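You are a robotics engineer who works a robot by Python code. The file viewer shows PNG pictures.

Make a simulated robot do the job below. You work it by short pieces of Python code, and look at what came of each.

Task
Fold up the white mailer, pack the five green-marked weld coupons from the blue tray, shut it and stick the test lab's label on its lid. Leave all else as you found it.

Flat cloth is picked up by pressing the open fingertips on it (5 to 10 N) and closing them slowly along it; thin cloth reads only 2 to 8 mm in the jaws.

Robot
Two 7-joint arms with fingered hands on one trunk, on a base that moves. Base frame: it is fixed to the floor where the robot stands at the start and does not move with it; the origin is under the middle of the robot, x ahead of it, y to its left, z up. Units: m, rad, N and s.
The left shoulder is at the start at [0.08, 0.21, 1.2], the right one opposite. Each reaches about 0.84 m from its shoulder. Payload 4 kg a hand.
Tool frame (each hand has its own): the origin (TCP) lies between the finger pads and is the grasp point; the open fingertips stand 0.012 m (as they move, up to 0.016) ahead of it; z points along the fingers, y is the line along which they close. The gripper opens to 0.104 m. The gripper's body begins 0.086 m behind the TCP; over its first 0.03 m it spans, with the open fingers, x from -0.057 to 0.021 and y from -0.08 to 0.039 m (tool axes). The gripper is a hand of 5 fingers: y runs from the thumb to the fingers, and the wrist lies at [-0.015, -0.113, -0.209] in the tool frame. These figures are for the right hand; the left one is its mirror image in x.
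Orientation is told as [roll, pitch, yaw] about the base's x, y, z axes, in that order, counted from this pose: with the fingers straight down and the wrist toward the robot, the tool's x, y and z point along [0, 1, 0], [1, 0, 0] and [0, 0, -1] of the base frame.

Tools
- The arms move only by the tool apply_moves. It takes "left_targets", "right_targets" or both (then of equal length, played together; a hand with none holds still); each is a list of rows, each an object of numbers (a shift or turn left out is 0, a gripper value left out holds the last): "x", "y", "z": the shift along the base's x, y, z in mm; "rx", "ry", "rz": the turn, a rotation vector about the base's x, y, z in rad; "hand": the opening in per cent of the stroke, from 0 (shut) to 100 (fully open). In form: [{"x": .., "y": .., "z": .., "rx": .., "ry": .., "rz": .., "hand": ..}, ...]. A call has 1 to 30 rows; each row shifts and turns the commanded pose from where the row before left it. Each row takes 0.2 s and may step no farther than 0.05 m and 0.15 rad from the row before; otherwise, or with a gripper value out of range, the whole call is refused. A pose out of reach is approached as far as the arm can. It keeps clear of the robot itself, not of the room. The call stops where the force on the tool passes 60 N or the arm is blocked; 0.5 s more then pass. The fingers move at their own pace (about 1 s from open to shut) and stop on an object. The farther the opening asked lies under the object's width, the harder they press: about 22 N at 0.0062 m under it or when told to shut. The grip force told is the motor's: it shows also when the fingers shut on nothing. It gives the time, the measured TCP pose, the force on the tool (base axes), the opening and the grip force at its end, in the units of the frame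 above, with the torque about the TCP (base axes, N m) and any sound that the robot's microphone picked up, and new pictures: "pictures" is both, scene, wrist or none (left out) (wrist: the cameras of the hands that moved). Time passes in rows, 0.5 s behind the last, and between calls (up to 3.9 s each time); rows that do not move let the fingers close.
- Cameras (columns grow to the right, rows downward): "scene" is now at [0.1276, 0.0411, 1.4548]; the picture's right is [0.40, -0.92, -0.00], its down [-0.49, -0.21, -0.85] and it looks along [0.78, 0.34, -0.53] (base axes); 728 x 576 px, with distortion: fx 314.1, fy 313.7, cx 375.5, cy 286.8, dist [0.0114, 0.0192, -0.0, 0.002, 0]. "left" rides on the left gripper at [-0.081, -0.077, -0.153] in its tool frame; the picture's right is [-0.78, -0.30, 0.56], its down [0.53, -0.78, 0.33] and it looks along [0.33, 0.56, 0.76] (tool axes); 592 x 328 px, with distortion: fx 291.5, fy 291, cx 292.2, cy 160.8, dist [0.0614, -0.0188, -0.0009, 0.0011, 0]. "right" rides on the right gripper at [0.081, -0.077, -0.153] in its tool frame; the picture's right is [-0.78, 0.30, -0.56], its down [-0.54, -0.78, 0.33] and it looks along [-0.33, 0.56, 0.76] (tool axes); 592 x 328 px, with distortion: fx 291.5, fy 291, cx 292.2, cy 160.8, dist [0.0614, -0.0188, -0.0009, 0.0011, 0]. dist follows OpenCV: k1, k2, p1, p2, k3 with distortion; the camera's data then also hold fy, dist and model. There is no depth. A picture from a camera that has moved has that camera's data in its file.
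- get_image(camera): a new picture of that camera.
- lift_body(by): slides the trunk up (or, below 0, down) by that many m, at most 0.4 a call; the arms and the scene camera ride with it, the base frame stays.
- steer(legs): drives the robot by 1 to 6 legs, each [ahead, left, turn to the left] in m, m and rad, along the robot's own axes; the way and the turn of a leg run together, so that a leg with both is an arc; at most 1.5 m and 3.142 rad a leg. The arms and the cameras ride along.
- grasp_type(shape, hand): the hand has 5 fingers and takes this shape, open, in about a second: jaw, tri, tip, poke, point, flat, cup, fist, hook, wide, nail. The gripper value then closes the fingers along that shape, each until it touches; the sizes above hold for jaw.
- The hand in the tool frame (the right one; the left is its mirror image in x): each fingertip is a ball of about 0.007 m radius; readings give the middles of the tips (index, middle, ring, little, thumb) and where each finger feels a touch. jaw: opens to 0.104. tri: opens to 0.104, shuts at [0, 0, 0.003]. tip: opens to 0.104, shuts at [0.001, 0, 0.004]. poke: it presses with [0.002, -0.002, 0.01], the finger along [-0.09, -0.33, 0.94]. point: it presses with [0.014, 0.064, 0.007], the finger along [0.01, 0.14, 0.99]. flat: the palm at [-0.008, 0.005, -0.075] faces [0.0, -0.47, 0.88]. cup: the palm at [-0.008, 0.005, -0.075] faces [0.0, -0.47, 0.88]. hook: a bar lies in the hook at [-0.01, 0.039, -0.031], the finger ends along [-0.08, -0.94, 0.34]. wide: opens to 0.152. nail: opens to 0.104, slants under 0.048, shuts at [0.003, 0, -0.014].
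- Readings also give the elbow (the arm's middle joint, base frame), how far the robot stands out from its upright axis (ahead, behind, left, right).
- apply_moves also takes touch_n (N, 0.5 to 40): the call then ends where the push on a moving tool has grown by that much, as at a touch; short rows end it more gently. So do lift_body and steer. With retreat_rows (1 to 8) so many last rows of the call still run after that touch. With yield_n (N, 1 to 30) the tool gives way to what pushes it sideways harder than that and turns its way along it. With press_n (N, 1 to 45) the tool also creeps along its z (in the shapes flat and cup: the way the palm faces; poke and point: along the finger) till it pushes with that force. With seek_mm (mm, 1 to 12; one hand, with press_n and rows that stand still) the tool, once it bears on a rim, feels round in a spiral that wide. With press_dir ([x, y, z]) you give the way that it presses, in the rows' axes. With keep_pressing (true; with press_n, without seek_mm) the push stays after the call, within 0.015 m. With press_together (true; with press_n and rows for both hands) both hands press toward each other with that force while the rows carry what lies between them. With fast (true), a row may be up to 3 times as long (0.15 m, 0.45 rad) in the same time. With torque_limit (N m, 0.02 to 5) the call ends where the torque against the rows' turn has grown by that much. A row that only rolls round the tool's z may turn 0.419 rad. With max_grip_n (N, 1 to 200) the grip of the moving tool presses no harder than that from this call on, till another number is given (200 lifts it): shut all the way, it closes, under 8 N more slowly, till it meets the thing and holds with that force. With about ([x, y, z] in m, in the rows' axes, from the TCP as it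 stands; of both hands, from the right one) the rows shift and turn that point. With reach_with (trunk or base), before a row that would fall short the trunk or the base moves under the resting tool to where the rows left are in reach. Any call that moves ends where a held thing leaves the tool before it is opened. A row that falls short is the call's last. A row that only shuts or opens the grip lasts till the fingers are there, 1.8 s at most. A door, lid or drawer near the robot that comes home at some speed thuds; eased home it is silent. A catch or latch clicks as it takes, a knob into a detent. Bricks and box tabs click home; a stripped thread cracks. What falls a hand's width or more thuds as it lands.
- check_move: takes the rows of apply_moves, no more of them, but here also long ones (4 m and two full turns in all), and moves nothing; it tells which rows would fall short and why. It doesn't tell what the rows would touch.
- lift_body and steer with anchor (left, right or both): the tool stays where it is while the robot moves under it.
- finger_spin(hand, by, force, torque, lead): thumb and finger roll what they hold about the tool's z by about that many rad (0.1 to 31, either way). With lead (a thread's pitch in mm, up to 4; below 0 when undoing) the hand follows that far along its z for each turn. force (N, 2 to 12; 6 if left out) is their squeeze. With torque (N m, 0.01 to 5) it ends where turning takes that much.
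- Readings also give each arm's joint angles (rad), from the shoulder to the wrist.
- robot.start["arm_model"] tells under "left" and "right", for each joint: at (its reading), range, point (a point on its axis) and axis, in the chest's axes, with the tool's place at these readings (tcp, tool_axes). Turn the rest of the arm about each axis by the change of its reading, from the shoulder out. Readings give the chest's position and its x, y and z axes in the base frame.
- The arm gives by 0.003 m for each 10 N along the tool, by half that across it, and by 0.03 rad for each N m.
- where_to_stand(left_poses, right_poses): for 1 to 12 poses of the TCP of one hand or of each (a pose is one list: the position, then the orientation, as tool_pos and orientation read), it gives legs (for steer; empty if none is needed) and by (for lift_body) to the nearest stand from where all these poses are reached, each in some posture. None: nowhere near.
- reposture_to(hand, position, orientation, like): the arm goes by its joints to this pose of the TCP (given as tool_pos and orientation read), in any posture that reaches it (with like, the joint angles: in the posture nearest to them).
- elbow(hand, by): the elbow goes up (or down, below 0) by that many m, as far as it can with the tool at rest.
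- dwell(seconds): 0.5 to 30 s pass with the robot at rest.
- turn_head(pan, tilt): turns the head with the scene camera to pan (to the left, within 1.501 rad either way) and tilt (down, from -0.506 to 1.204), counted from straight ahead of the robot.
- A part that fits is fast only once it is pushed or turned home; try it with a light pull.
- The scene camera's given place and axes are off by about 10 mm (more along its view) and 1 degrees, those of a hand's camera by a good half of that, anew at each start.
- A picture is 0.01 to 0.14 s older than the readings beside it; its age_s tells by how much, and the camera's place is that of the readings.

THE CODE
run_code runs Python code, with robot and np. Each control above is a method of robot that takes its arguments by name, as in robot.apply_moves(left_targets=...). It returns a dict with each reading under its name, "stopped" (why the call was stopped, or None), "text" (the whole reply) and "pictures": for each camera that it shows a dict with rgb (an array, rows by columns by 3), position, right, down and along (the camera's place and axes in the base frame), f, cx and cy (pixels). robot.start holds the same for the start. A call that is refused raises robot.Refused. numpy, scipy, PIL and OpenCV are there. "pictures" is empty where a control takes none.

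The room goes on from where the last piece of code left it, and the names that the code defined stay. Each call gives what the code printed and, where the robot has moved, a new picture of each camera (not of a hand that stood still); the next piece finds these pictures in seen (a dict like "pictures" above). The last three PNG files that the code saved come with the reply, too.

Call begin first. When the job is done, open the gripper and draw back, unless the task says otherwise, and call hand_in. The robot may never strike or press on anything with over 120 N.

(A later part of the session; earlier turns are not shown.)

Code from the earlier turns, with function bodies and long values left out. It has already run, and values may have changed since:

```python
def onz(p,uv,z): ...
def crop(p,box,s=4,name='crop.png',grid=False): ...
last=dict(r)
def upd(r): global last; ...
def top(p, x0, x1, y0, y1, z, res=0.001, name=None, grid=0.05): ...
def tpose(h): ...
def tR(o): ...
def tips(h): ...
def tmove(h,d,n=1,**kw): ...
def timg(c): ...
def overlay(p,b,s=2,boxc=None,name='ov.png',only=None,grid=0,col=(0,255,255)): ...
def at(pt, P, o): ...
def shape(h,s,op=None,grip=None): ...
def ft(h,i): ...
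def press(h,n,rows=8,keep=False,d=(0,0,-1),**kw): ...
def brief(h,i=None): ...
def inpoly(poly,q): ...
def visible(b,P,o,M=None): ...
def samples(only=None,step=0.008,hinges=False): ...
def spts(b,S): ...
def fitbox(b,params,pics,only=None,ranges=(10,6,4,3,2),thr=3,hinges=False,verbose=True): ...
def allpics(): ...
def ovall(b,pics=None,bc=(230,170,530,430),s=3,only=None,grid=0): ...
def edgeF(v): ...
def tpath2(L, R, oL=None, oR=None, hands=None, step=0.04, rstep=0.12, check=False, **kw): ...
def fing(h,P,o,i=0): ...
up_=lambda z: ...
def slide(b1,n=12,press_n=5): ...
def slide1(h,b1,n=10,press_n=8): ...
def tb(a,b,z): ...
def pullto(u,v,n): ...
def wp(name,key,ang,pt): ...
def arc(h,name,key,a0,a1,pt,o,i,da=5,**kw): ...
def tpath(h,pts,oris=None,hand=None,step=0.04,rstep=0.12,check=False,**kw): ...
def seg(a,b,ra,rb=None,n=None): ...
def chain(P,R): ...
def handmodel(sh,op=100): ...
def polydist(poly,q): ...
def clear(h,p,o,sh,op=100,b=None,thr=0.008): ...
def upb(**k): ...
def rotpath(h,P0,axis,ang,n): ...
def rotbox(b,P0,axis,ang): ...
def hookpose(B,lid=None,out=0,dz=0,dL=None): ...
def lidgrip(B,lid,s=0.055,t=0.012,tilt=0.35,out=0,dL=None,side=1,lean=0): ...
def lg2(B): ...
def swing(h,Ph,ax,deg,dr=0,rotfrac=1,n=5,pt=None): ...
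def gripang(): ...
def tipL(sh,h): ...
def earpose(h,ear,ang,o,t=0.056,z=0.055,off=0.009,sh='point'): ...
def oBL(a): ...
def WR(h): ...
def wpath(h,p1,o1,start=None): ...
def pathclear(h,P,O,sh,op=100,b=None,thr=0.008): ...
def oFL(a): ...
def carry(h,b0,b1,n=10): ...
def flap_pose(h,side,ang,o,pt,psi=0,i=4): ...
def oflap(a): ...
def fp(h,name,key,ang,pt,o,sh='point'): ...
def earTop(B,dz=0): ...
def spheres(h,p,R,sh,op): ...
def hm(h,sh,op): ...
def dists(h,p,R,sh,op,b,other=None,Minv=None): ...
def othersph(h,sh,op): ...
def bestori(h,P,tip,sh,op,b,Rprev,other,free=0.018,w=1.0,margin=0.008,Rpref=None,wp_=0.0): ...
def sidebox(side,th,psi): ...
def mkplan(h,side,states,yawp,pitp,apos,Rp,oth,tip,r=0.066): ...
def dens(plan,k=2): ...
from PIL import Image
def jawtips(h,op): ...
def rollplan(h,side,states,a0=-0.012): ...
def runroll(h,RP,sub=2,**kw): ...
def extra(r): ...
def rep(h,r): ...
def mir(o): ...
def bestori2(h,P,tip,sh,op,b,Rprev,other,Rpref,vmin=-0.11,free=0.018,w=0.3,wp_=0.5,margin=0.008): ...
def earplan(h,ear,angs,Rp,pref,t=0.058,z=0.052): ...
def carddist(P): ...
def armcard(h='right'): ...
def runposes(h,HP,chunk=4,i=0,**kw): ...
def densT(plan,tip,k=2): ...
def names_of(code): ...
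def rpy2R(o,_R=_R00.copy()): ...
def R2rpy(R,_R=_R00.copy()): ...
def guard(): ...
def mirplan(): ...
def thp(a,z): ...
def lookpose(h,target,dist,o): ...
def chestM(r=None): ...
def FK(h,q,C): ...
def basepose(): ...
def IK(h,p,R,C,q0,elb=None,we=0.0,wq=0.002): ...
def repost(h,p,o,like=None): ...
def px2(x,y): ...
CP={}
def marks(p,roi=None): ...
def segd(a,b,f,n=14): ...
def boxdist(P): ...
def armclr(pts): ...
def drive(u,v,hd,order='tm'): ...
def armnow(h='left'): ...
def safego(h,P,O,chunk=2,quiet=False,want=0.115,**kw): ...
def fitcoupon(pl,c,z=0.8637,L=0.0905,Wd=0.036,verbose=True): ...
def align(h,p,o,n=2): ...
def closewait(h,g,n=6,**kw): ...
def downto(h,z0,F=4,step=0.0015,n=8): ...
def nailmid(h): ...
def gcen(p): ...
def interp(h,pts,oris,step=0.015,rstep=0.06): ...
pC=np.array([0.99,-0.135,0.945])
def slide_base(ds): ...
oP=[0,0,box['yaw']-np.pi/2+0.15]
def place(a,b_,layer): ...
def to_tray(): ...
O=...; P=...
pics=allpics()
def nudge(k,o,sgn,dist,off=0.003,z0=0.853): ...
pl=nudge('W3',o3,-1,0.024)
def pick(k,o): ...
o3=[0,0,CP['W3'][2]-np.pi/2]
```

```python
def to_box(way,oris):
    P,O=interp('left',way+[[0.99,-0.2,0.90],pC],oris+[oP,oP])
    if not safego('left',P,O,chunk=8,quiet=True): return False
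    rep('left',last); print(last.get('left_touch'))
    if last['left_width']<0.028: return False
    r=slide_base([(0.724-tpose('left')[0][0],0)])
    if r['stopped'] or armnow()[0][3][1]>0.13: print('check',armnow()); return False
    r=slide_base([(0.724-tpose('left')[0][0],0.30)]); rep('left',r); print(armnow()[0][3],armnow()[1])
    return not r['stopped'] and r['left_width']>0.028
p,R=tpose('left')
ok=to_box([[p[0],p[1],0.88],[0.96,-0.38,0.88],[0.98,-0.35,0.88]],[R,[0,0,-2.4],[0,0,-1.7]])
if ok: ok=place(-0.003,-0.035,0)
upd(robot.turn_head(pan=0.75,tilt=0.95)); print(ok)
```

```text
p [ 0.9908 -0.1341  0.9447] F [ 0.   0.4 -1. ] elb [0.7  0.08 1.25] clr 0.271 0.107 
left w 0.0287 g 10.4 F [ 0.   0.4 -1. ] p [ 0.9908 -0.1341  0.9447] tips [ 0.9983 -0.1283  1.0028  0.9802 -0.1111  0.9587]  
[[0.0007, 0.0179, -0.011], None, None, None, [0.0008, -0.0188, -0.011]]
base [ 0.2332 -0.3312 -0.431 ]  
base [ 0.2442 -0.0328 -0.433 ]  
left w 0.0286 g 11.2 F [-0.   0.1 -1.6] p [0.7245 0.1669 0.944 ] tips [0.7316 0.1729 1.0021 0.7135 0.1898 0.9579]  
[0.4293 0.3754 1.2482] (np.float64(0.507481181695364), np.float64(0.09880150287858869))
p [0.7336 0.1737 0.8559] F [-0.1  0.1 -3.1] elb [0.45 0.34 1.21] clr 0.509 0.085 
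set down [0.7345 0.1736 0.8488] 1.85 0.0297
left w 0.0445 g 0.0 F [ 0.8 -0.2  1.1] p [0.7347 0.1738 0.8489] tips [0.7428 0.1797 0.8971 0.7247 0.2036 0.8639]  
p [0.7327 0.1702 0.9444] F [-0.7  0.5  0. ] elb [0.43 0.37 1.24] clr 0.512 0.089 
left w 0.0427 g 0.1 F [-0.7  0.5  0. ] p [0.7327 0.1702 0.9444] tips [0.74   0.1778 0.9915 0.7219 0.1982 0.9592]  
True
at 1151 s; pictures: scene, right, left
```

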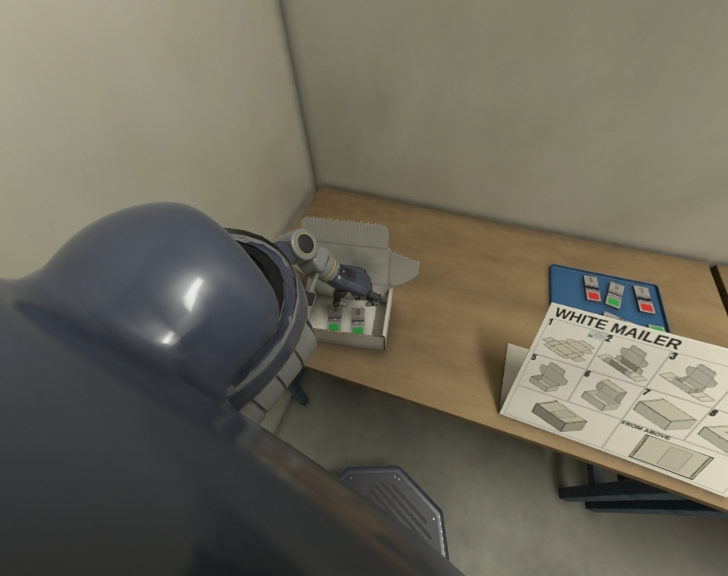

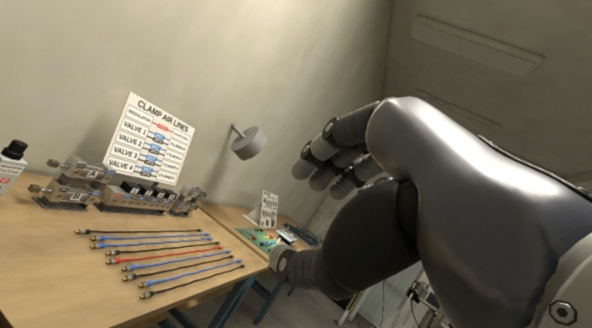

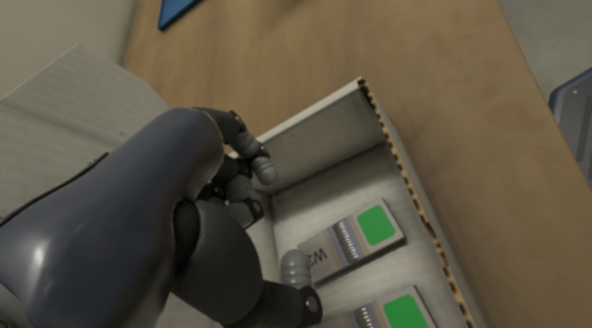

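```python
to_tray()
upd(robot.turn_head(pan=0.1,tilt=1.0))
shape('left','nail',46,200)
o5=[0,0,CP['W5'][2]+np.pi/2]; p5=np.array([CP['W5'][0],CP['W5'][1],0.885])
P,O=interp('left',[[0.99,-0.32,0.94],[0.98,-0.48,0.92],p5],[[0,0,-1.25],[0,0,-0.8],o5],step=0.03,rstep=0.1)
print(len(P),pathclear('left',P,O,'nail',46,thr=0.03)); print(tpath('left',P,O,check=True)[:200])
ok=safego('left',P,O,chunk=2)
pics=allpics(); print(last['left_joint angles'])
CP['W5']=fitcoupon([pics[1]],CP['W5'])
```

```text
p [0.7301 0.1626 0.9448] F [-0.3  0.9 -0.2] elb [0.44 0.37 1.25] clr 0.502 0.092 
base [ 0.2437 -0.3331 -0.438 ]  
base [ 0.5014 -0.3292 -0.441 ]  
[ 0.9951 -0.1364  0.9443] (np.float64(0.26997938553675055), np.float64(0.10670638226792324))
19 {}
every row is in reach
left fingertips at the last pose, as now bent (base frame): [[0.894, -0.656, 0.899], [0.866, -0.633, 0.932], [0.869, -0.618, 0.941], [0.872, -0.607, 0.947], [0.837, -0.632, 0.899
p [ 0.9926 -0.1895  0.9401] F [-0.3 -0.6  0. ] elb [0.72 0.07 1.23] clr 0.236 0.122 
p [ 0.994  -0.2419  0.945 ] F [0.  0.6 0.1] elb [0.74 0.06 1.23] clr 0.214 0.127 
p [ 0.9902 -0.2936  0.9408] F [ 0.4 -1.4  1. ] elb [0.77 0.04 1.22] clr 0.189 0.125 
p [ 0.9874 -0.3453  0.9356] F [ 0.4 -1.6  0.3] elb [0.78 0.01 1.2 ] clr 0.158 0.135 
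  elbow up 0.114 -> 0.142
p [ 0.9854 -0.4001  0.9299] F [-0.6  0.3 -0.3] elb [ 0.82 -0.02  1.2 ] clr 0.142 0.157 
  elbow up 0.106 -> 0.136
p [ 0.9823 -0.454   0.9232] F [ 0.6 -0.3  1.8] elb [ 0.86 -0.07  1.2 ] clr 0.136 0.195 
  elbow up 0.109 -> 0.133
p [ 0.9746 -0.4832  0.9129] F [ 0.1  0.3 -0.5] elb [ 0.89 -0.11  1.22] clr 0.133 0.235 
p [ 0.9677 -0.4932  0.9027] F [-1.1  0.7  1.4] elb [ 0.87 -0.13  1.19] clr 0.112 0.229 
p [ 0.9587 -0.4993  0.892 ] F [-0.3 -0.2  0. ] elb [ 0.85 -0.15  1.18] clr 0.091 0.238 
p [ 0.9534 -0.5023  0.8855] F [-0.1 -0.   0.2] elb [ 0.85 -0.17  1.17] clr 0.083 0.244 
[0.368, 0.641, -1.662, 1.257, -0.01, -1.147, 1.525]
[ 0.9544 -0.5054 -1.8241] size 0.0894 0.0359 n 64 med 0.11
at 1171 s; pictures: scene, right, left
```

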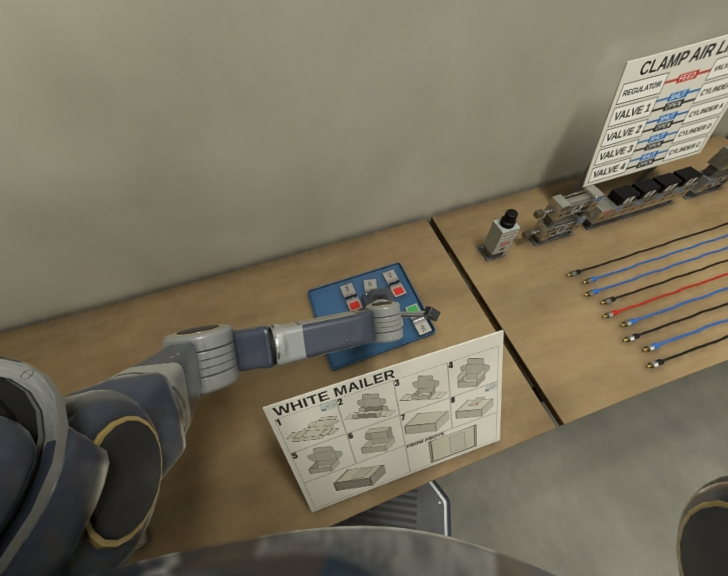

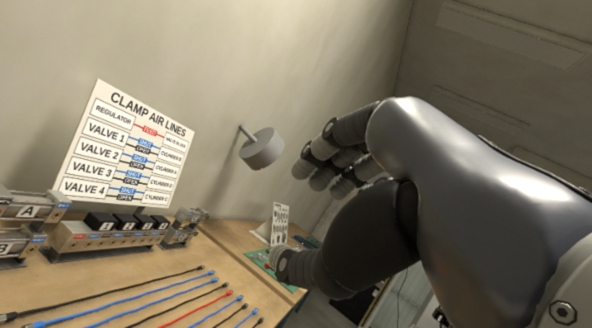

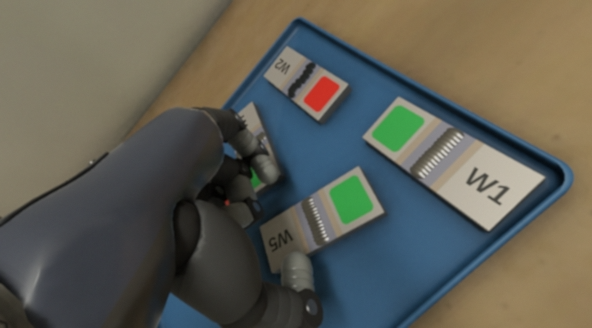

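```python
upd(robot.elbow(hand='left',by=0.06)); print(armnow())
def pick(k,o):
    c=CP[k]; R=tR(o)
    align('left',np.array([c[0],c[1],0.866])+R[:,0]*0.001,o); print(tips('left')[[0,4]],c,armnow()[1])
    r=downto('left',0.849,3.0,0.0012); print(tips('left')[[0,4]],armnow()[1])
    r=upd(robot.apply_moves(left_targets=[{'hand':0}]+[{}]*5,max_grip_n=9,press_n=4)); rep('left',r); print(r.get('left_touch'))
    r=upd(robot.apply_moves(left_targets=[{}]*3))
    if r['left_width']<0.029: print('narrow'); return False
    r=tmove('left',[0,0,0.016],3); r=upd(robot.dwell(seconds=2)); rep('left',r); print(r['left_mean force'],r.get('left_touch'),armnow()[1])
    crop(timg('left'),(220,120,420,320),4,'c.png')
    return r['left_width']>0.029 and r['left_mean force'][2]<-1.8
o5=[0,0,CP['W5'][2]+np.pi/2]
if armnow()[1][0]>0.078: print(pick('W5',o5))
```

```text
(array([[ 0.664 , -0.1728,  1.4792],
       [ 0.6641, -0.1727,  1.4092],
       [ 0.7332, -0.1839,  1.3527],
       [ 0.9021, -0.1925,  1.2265],
       [ 0.8727, -0.2794,  1.1917],
       [ 0.8462, -0.4575,  1.096 ],
       [ 0.8871, -0.4684,  1.0403]]), (np.float64(0.08580831436140153), np.float64(0.3035499333924657)))
[[ 0.9849 -0.5126  0.8798]
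 [ 0.926  -0.4972  0.8792]] [ 0.9544 -0.5054 -1.8241] (np.float64(0.09344715792514206), np.float64(0.3044594516115208))
down [ 0.9558 -0.5042  0.848 ] 6.15 [None, None, None, None, [0.0017, -0.0264, -0.0051]]
[[ 0.9845 -0.513   0.8621]
 [ 0.9257 -0.4976  0.8615]] (np.float64(0.0974984613928915), np.float64(0.30430326550411096))
left w 0.031 g 9.7 F [-0.3  0.2  4.9] p [ 0.955  -0.5041  0.8464] tips [ 0.9556 -0.4937  0.9055  0.9302 -0.5005  0.8617]  
[[-0.0018, 0.017, -0.0102], None, None, None, [0.0, -0.019, -0.0108]]
left w 0.03 g 8.7 F [-0.8 -0.2 -1.3] p [ 0.9555 -0.5043  0.8623] tips [ 0.9562 -0.4937  0.9213  0.9308 -0.5003  0.8777]  
[0.03, 0.07, -2.24] [[-0.0001, 0.0167, -0.0115], None, None, None, [-0.0003, -0.019, -0.0106]] (np.float64(0.09374142286367007), np.float64(0.30310328687437216))
True
at 1184 s; pictures: scene, left, c.png
```

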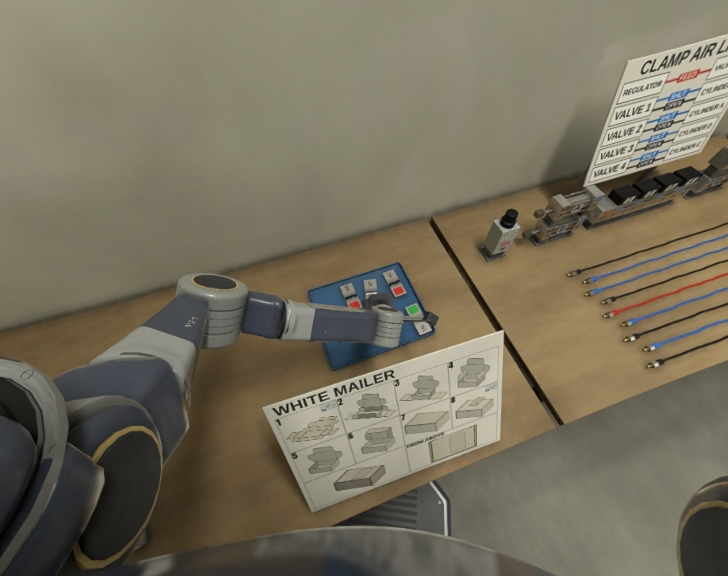

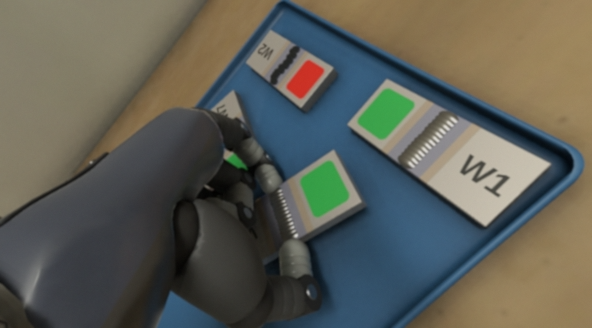

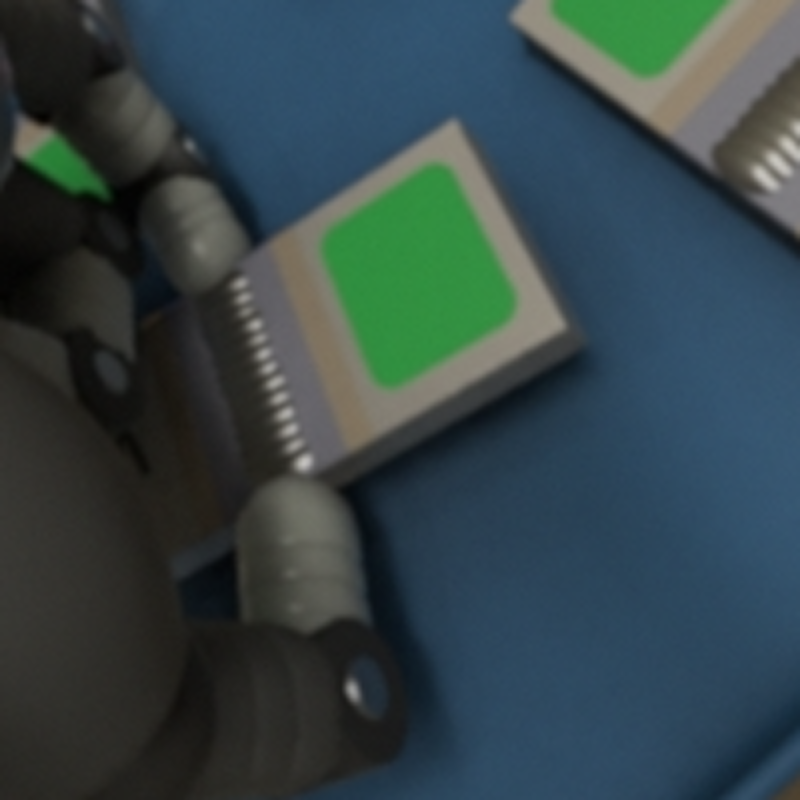

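```python
p,R=tpose('left')
P,O=interp('left',[[p[0]+0.005,p[1],0.875],[0.97,-0.46,0.88]],[R,[0,0,-0.9]]); ok=safego('left',P,O,chunk=4)
if ok: ok=to_box([[0.98,-0.40,0.88]],[oP])
if ok: ok=place(-0.003,0.035,1)
upd(robot.turn_head(pan=0.75,tilt=0.95)); print(ok)
```

```text
p [ 0.9625 -0.4907  0.8744] F [ 0.1 -1.3 -1.7] elb [ 0.91 -0.17  1.24] clr 0.106 0.297 
p [ 0.9676 -0.4785  0.8797] F [ 0.  -0.3 -2.1] elb [ 0.92 -0.15  1.26] clr 0.127 0.301 
p [ 0.9702 -0.4582  0.8813] F [ 0.2  0.2 -2.3] elb [ 0.93 -0.13  1.28] clr 0.149 0.308 
p [ 0.9884 -0.1379  0.9465] F [ 0.1 -0.2 -2.1] elb [0.83 0.08 1.41] clr 0.286 0.175 
left w 0.0301 g 9.2 F [ 0.1 -0.2 -2.1] p [ 0.9884 -0.1379  0.9465] tips [ 0.9971 -0.1329  1.0056  0.9785 -0.1147  0.9596]  
[[0.0003, 0.0175, -0.0105], None, None, None, [-0.0009, -0.0197, -0.0119]]
base [ 0.2358 -0.3244 -0.448 ]  
base [ 0.2398 -0.021  -0.44  ]  
left w 0.0301 g 9.2 F [-0.4  0.1 -2.3] p [0.7276 0.172  0.9466] tips [0.7368 0.1771 1.0057 0.7186 0.1948 0.9607]  
[0.571  0.3876 1.4063] (np.float64(0.5134780041291502), np.float64(0.0930325918064107))
p [0.7231 0.2427 0.8661] F [ 0.   0.  -3.2] elb [0.52 0.4  1.31] clr 0.581 0.092 
set down [0.7242 0.2411 0.8546] 2.63 0.0302
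left w 0.0428 g 0.0 F [0.  0.5 0. ] p [0.7247 0.2416 0.8551] tips [0.7318 0.2485 0.9021 0.7132 0.2691 0.8696]  
p [0.7209 0.2392 0.9458] F [-0.   0.8 -0.1] elb [0.51 0.42 1.38] clr 0.58 0.104 
left w 0.0428 g 0.0 F [-0.   0.8 -0.1] p [0.7209 0.2392 0.9458] tips [0.728  0.2463 0.9927 0.7096 0.2669 0.9601]  
True
at 1217 s; pictures: scene, right, left
```

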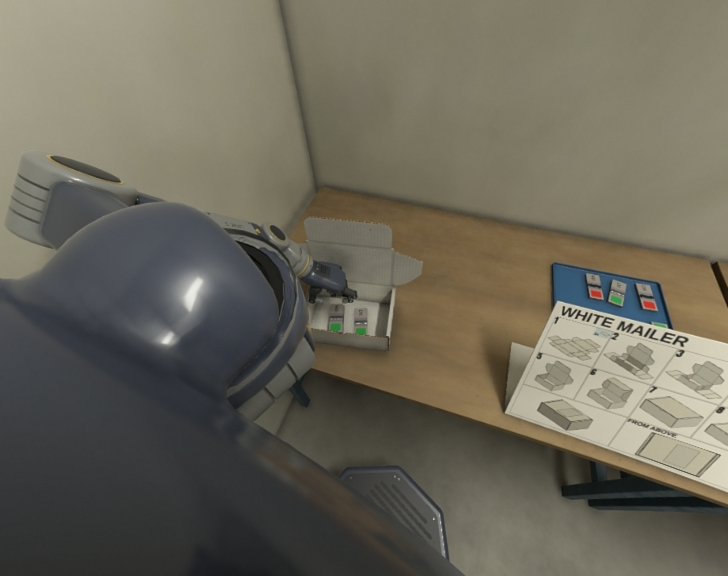

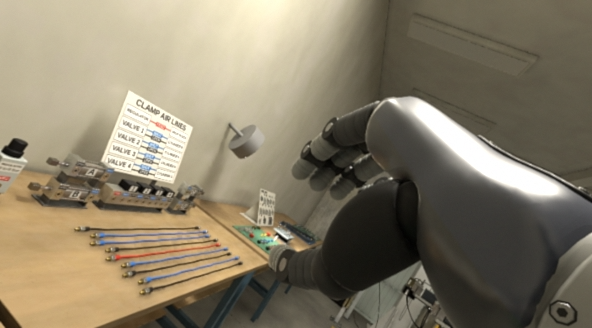

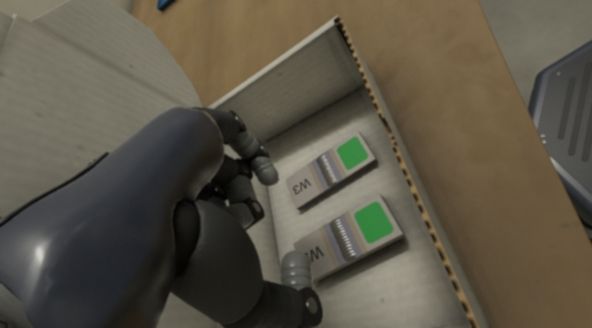

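```python
to_tray()
upd(robot.turn_head(pan=0.1,tilt=1.0))
shape('left','nail',46,200)
o1=[0,0,CP['W1'][2]-np.pi/2]; p1=np.array([CP['W1'][0],CP['W1'][1]+0.006,0.885])
P,O=interp('left',[[0.98,-0.40,0.93],p1],[o1,o1],step=0.03,rstep=0.1)
print(len(P),pathclear('left',P,O,'nail',46,thr=0.02)); print(tpath('left',P,O,check=True)[:200])
ok=safego('left',P,O,chunk=3)
pics=allpics(); print(last['left_joint angles'])
CP['W1']=fitcoupon([pics[1]],CP['W1'])
top(pics[1],0.86,1.0,-0.65,-0.5,0.8625,0.0002,'tr.png',0.01)
```

```text
p [0.7248 0.1727 0.9442] F [-0.6 -0.5  0.6] elb [0.54 0.4  1.39] clr 0.514 0.097 
base [ 0.2353 -0.3383 -0.44  ]  
base [ 0.5052 -0.3278 -0.444 ]  
[ 0.9917 -0.1401  0.9454] (np.float64(0.2854112993853753), np.float64(0.1635887431366089))
16 {}
every row is in reach
left fingertips at the last pose, as now bent (base frame): [[0.83, -0.747, 0.9], [0.843, -0.713, 0.933], [0.859, -0.711, 0.941], [0.87, -0.711, 0.948], [0.836, -0.685, 0.9]]
p [ 0.9871 -0.2259  0.9411] F [-0.7 -0.1 -0.4] elb [0.87 0.05 1.38] clr 0.239 0.215 
p [ 0.9834 -0.3142  0.9325] F [ 0.5 -0.  -0.4] elb [ 0.92 -0.02  1.38] clr 0.219 0.278 
p [ 0.9794 -0.3998  0.9302] F [-0.5 -1.1 -0.2] elb [ 0.96 -0.1   1.38] clr 0.222 0.343 
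p [ 0.9613 -0.4756  0.9121] F [-0.3  1.3  1. ] elb [ 0.97 -0.18  1.36] clr 0.205 0.38 
p [ 0.9384 -0.5562  0.8908] F [-0.5 -0.1 -0.2] elb [ 0.95 -0.26  1.34] clr 0.182 0.408 
p [ 0.9307 -0.5828  0.8834] F [-0.6 -0.3 -0.1] elb [ 0.94 -0.29  1.33] clr 0.174 0.416 
[0.01, 1.276, -2.478, 1.009, -0.019, 0.021, 1.82]
[ 0.9311 -0.5893  0.071 ] size 0.089 0.0359 n 69 med 0.08
at 1233 s; pictures: scene, right, left, tr.png
```

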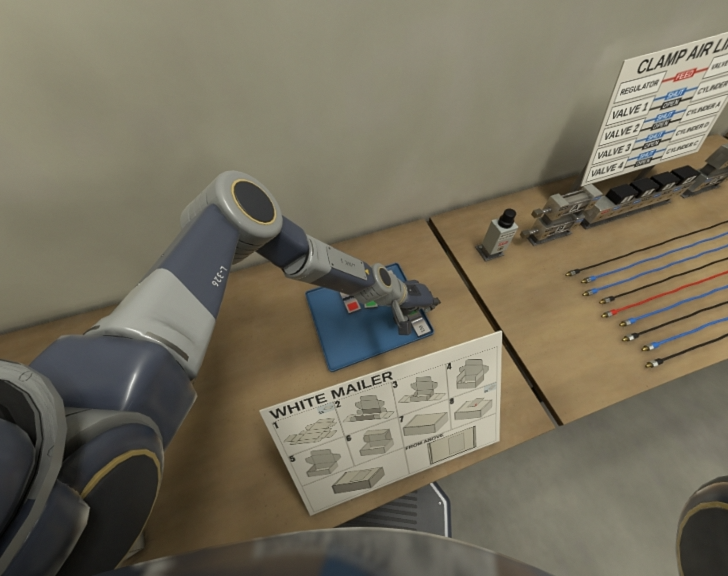

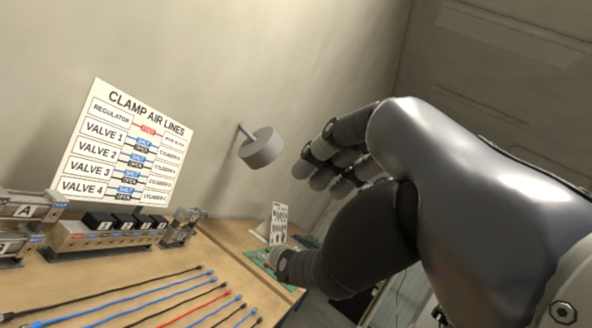

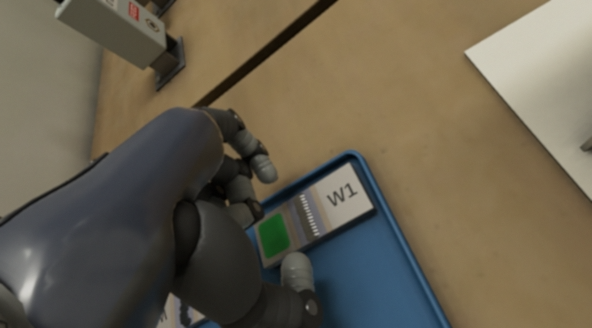

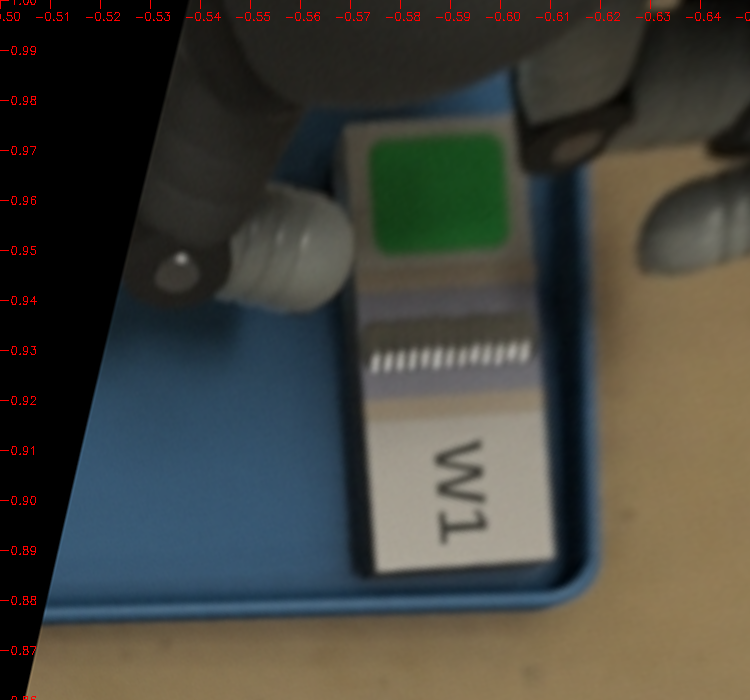

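```python
c=CP['W1']; o1=[0,0,c[2]-np.pi/2]; yv=-tR(o1)[:,1]
align('left',np.array([c[0],c[1],0.866])+yv*0.0068,o1); print(tips('left')[[0,4]])
r=downto('left',0.856,1.5,0.0012,n=7); print(tips('left')[[0,4]])
for d,dz in ((0.003,-0.0005),(0.003,-0.001),(0.004,-0.001),(0.005,0)):
    r=tmove('left',yv*d+[0,0,dz],1); rep('left',r); print(tips('left')[0],r.get('left_touch'))
pl=timg('left'); top(pl,0.86,1.0,-0.65,-0.5,0.8625,0.0002,'tr.png',0.01)
```

```text
[[ 0.9324 -0.6132  0.8821]
 [ 0.9273 -0.5502  0.8822]]
down [ 0.9321 -0.5798  0.8558] 2.44 [[-0.0044, 0.0277, -0.0074], None, None, None, None]
[[ 0.9332 -0.6117  0.87  ]
 [ 0.9284 -0.548   0.87  ]]
left w 0.0477 g 0.0 F [-0.6 -1.6  2.9] p [ 0.9325 -0.5795  0.8573] tips [ 0.9413 -0.5744  0.9042  0.9289 -0.5476  0.8715]  
[ 0.9335 -0.6113  0.8712] [[-0.0036, 0.0285, -0.0061], None, None, None, None]
left w 0.0476 g 0.0 F [ 0.  -1.5  7.3] p [ 0.9323 -0.5761  0.8569] tips [ 0.941  -0.571   0.9038  0.9287 -0.5443  0.871 ]  
[ 0.9333 -0.608   0.8709] [[-0.0045, 0.0281, -0.0061], None, None, None, None]
left w 0.0476 g 0.2 F [ 0.3 -1.6  5.8] p [ 0.9322 -0.5726  0.857 ] tips [ 0.941  -0.5673  0.9039  0.9286 -0.5407  0.871 ]  
[ 0.9334 -0.6032  0.8708] [[-0.0034, 0.0281, -0.0055], None, None, None, None]
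left w 0.0476 g 0.0 F [ 0.5 -1.6  5.9] p [ 0.9323 -0.5672  0.8558] tips [ 0.9412 -0.5619  0.9026  0.9288 -0.5353  0.8698]  
[ 0.9336 -0.5978  0.8696] [[-0.0043, 0.0281, -0.0064], None, None, None, None]
at 1238 s; pictures: scene, left, tr.png
```

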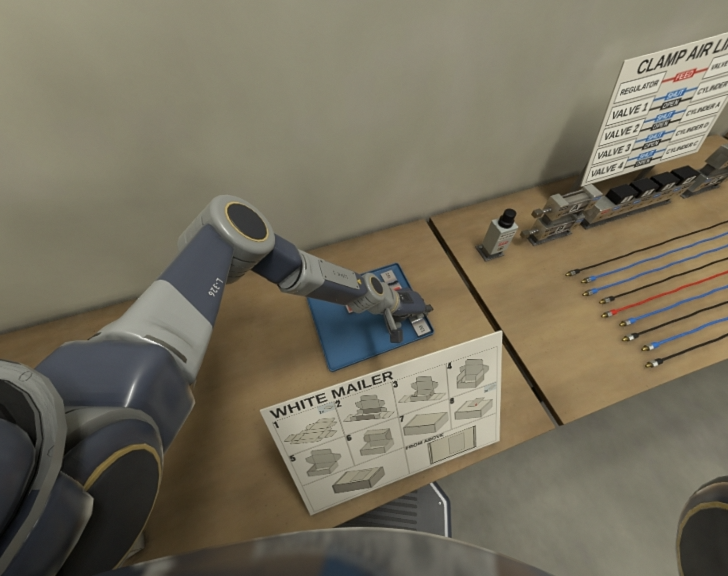

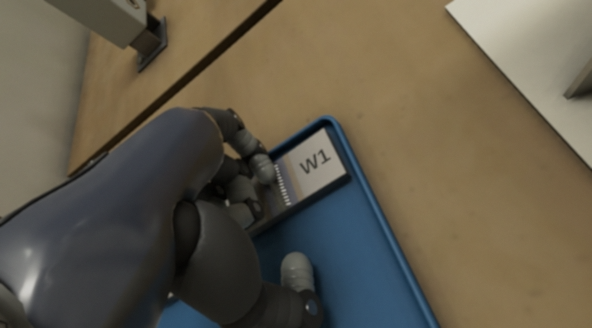

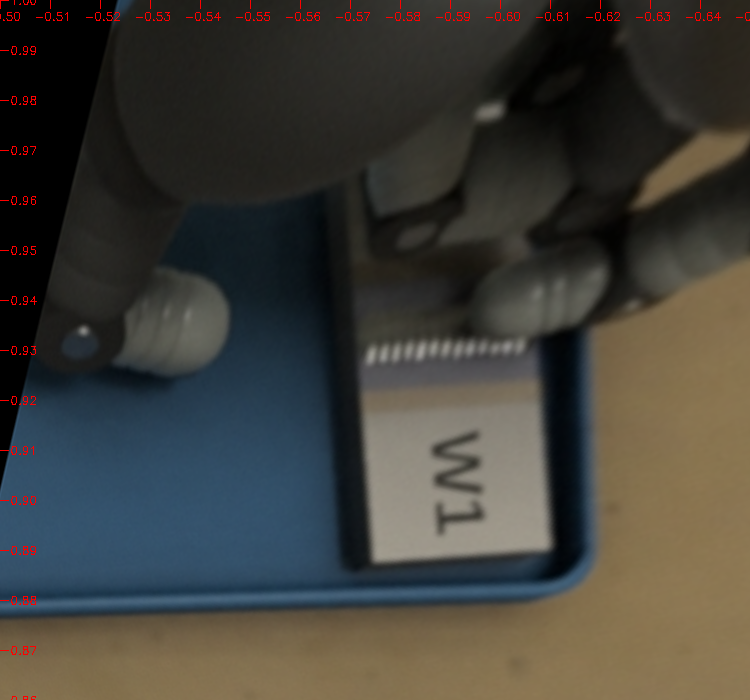

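```python
r=tmove('left',[0,-0.008,0.035],2)
shape('left','tri',46)
pl=timg('left'); CP['W1']=fitcoupon([pl],CP['W1'])
c=CP['W1']; o1=[0,0,c[2]-np.pi/2]; yv=-tR(o1)[:,1]
ytip=(ft('left',0)[1]+ft('left',1)[1])/2; print(ytip)
align('left',np.array([c[0],c[1],0.884])+yv*(ytip-0.0245),o1); print(tips('left')[[0,1,4]])
r=downto('left',0.873,2.0,0.0012,n=7); print(tips('left')[[0,1,4]])
for d,dz in ((0.003,-0.0005),(0.003,-0.001),(0.004,-0.001),(0.005,0)):
    r=tmove('left',yv*d+[0,0,dz],1); rep('left',r); print(r.get('left_touch'))
pl=timg('left'); top(pl,0.86,1.0,-0.65,-0.5,0.8625,0.0002,'tr.png',0.01)
```

```text
[ 0.9304 -0.5885  0.0725] size 0.0886 0.0357 n 58 med 0.13
0.031299999999999994
[[ 0.9246 -0.6127  0.8793]
 [ 0.941  -0.6113  0.8806]
 [ 0.9278 -0.5492  0.8814]]
down [ 0.9304 -0.5803  0.8702] 2.2 [[-0.0089, 0.027, 0.0086], [0.0096, 0.0267, 0.0077], None, None, None]
[[ 0.9239 -0.6119  0.8666]
 [ 0.9416 -0.6105  0.8666]
 [ 0.9279 -0.5487  0.8673]]
left w 0.0469 g 0.0 F [-0.  -1.9  1.9] p [ 0.9309 -0.5788  0.8713] tips [ 0.9411 -0.6082  0.867   0.9283 -0.5472  0.8684]  
[[-0.0093, 0.0258, 0.0078], [0.0087, 0.026, 0.0081], None, None, None]
left w 0.0491 g 0.0 F [-0.3 -1.6  2.4] p [ 0.9304 -0.5757  0.8692] tips [ 0.9423 -0.6047  0.8667  0.9279 -0.5441  0.8663]  
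[[-0.0084, 0.0262, 0.0073], [0.0095, 0.026, 0.0069], None, None, None]
left w 0.0462 g 0.1 F [ 0.4 -0.1  0.4] p [ 0.9287 -0.571   0.8676] tips [ 0.9392 -0.6009  0.8634  0.9261 -0.5394  0.8647]  
[None, [0.0083, 0.0243, 0.0043], None, None, None]
left w 0.0479 g 0.0 F [-0.2 -1.1 -0.6] p [ 0.9304 -0.5673  0.8679] tips [ 0.9409 -0.5975  0.8635  0.9279 -0.5357  0.865 ]  
[[-0.0089, 0.0249, 0.0062], [0.0085, 0.0249, 0.0054], None, None, None]
at 1251 s; pictures: scene, left, tr.png
```

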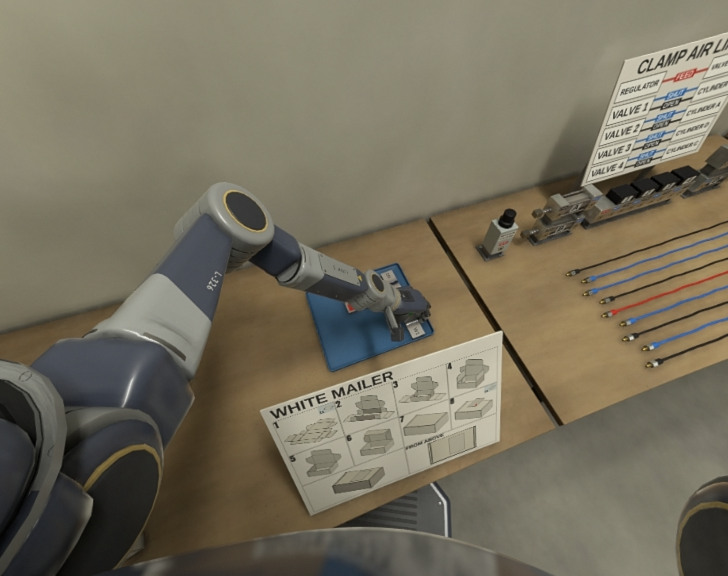

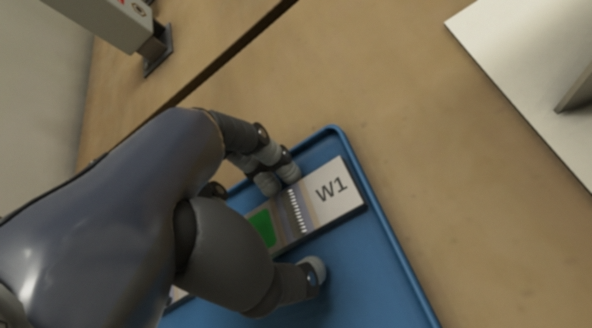

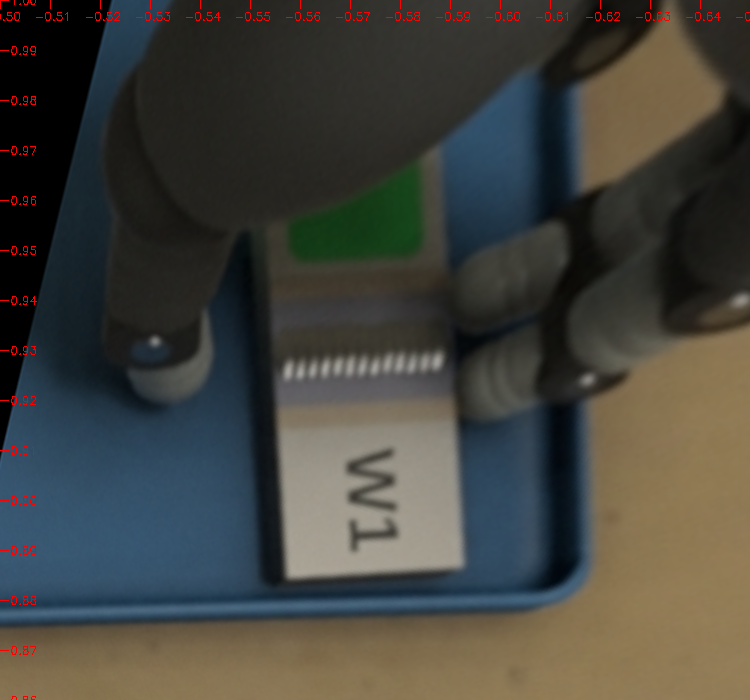

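```python
r=tmove('left',yv*0.04+[0.004,0,0],8); rep('left',r)
r=tmove('left',-yv*0.004,1); r=tmove('left',[0,0,0.025],2)
shape('left','nail',46,200)
pl=timg('left'); g=fitcoupon([pl],[0.931,-0.532,0.06],verbose=False); CP['W1']=fitcoupon([pl],g)
top(pl,0.86,1.0,-0.65,-0.45,0.8625,0.0003,'tr.png',0.05)
if abs(CP['W1'][1]+0.532)<0.006:
    o1=[0,0,CP['W1'][2]-np.pi/2]; print(pick('W1',o1))
```

```text
left w 0.0483 g 0.1 F [ 1.2 -1.4  0.6] p [ 0.9304 -0.5266  0.8676] tips [ 0.9409 -0.5567  0.8632  0.9279 -0.4949  0.8647]  
[ 0.9292 -0.5325  0.0872] size 0.089 0.0356 n 66 med 0.04
[[ 0.93   -0.5643  0.8811]
 [ 0.9237 -0.501   0.8801]] [ 0.9292 -0.5325  0.0872] (np.float64(0.17151325358043662), np.float64(0.39197988171882936))
down [ 0.9283 -0.5318  0.8489] 4.21 [[-0.005, 0.0279, -0.006], None, None, None, [0.003, -0.0263, -0.0063]]
[[ 0.9303 -0.5632  0.8627]
 [ 0.9241 -0.4999  0.8619]] (np.float64(0.1691689744857169), np.float64(0.38290044208975915))
left w 0.0318 g 8.8 F [-0.3  0.1  5.1] p [ 0.9289 -0.532   0.8474] tips [ 0.9382 -0.5272  0.9016  0.9252 -0.5072  0.8627]  
[[-0.002, 0.0179, -0.0094], None, None, None, [0.0007, -0.019, -0.012]]
left w 0.0299 g 8.5 F [-0.2  0.6 -3.1] p [ 0.9295 -0.533   0.8617] tips [ 0.9382 -0.5286  0.9213  0.925  -0.5091  0.877 ]  
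[0.08, 0.06, -2.08] [[-0.0012, 0.0178, -0.0117], None, None, None, [-0.0002, -0.0194, -0.012]] (np.float64(0.17126433243492475), np.float64(0.39000984715412))
True
at 1269 s; pictures: scene, left, tr.png, c.png
```

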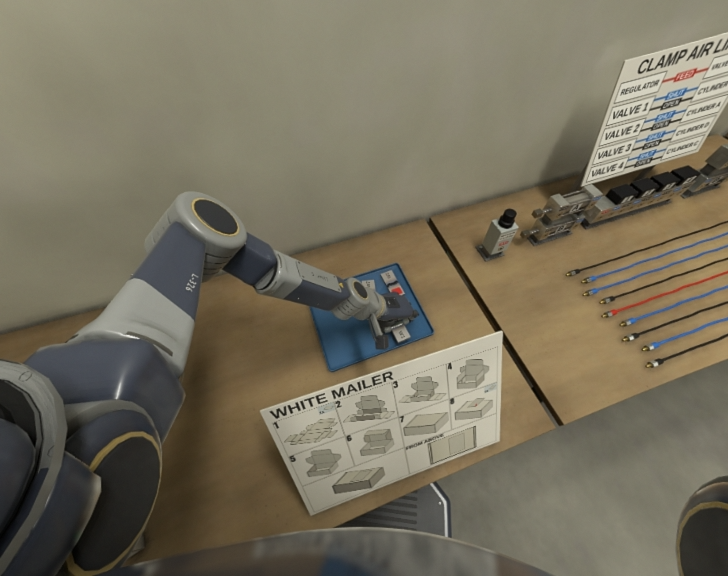

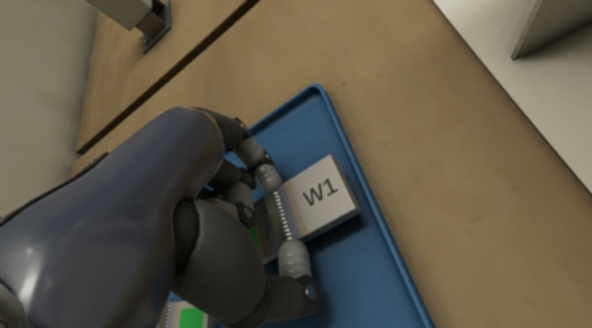

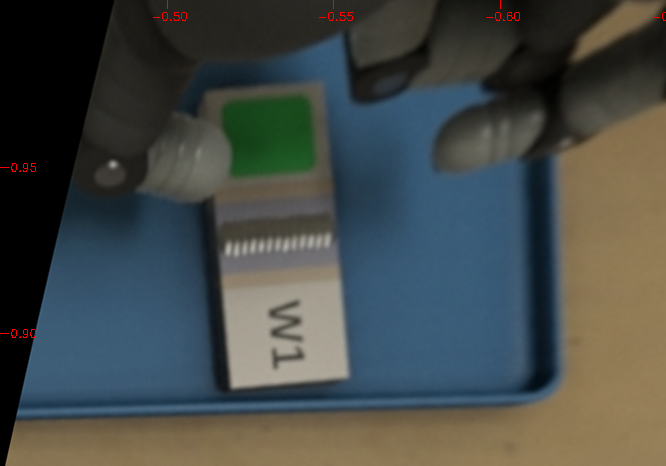

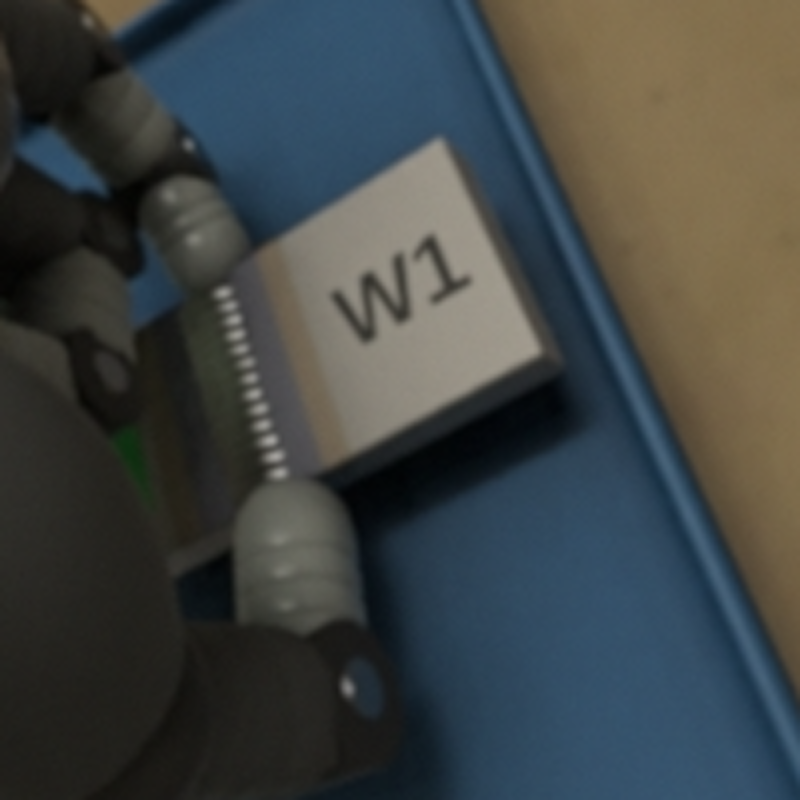

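```python
p,R=tpose('left')
ok=to_box([[p[0]+0.003,p[1],0.876],[0.96,-0.42,0.88]],[R,oP])
if ok: ok=place(-0.003,-0.035,1)
upd(robot.turn_head(pan=0.75,tilt=0.95)); print(ok)
```

```text
STOPPED stopped in row 8 (left hand): the held thing left the tool; the commanded pose is now the measured one
p [ 0.9902 -0.2119  0.9012] F [0.2 0.5 0.9] elb [0.86 0.05 1.35] clr 0.236 0.186 {'stopped in row 8 (left hand)': 'the held thing left the tool; the commanded pose is now the measured one'}
HALT
False
at 1277 s; pictures: scene, left
```

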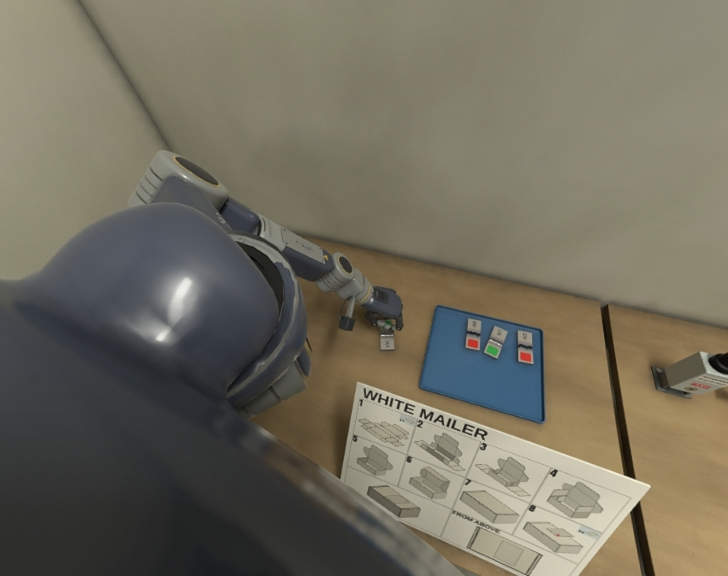

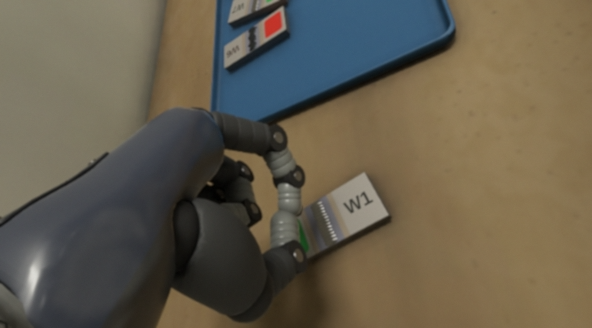

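```python
shape('left','nail',46,200)
print(last['left_joint angles'])
upd(robot.elbow(hand='left',by=-0.11)); print(last['left_joint angles'],armnow()[0][3],armnow()[1])
upd(robot.turn_head(pan=0.3,tilt=1.0))
pl=timg('left'); top(pl,0.88,1.08,-0.36,-0.12,0.859,0.0003,'tr.png',0.02)
X=onz(pl,[[364,173],[390,216]],0.859); print(X); d=X[1]-X[0]; ang=np.arctan2(-d[0],d[1]); m=X.mean(0)[:2]+0.045*np.array([np.cos(ang),np.sin(ang)]); print(m,ang)
g=fitcoupon([pl],[m[0],m[1],ang],z=0.859)
```

```text
[1.271, 1.323, -2.496, 1.433, -0.405, 0.23, 1.431]
[1.625, 0.939, -2.059, 1.431, -1.58, 0.665, 2.059] [0.744  0.0623 1.2389] (np.float64(0.2211662253344098), np.float64(0.12041317597947129))
[[ 0.9529 -0.2461  0.859 ]
 [ 0.94   -0.2126  0.859 ]]
[ 0.9884 -0.2132] 0.3672205403682366
[ 0.9895 -0.2156  0.3351] size 0.0902 0.0358 n 42 med 0.12
at 1281 s; pictures: scene, left, tr.png
```

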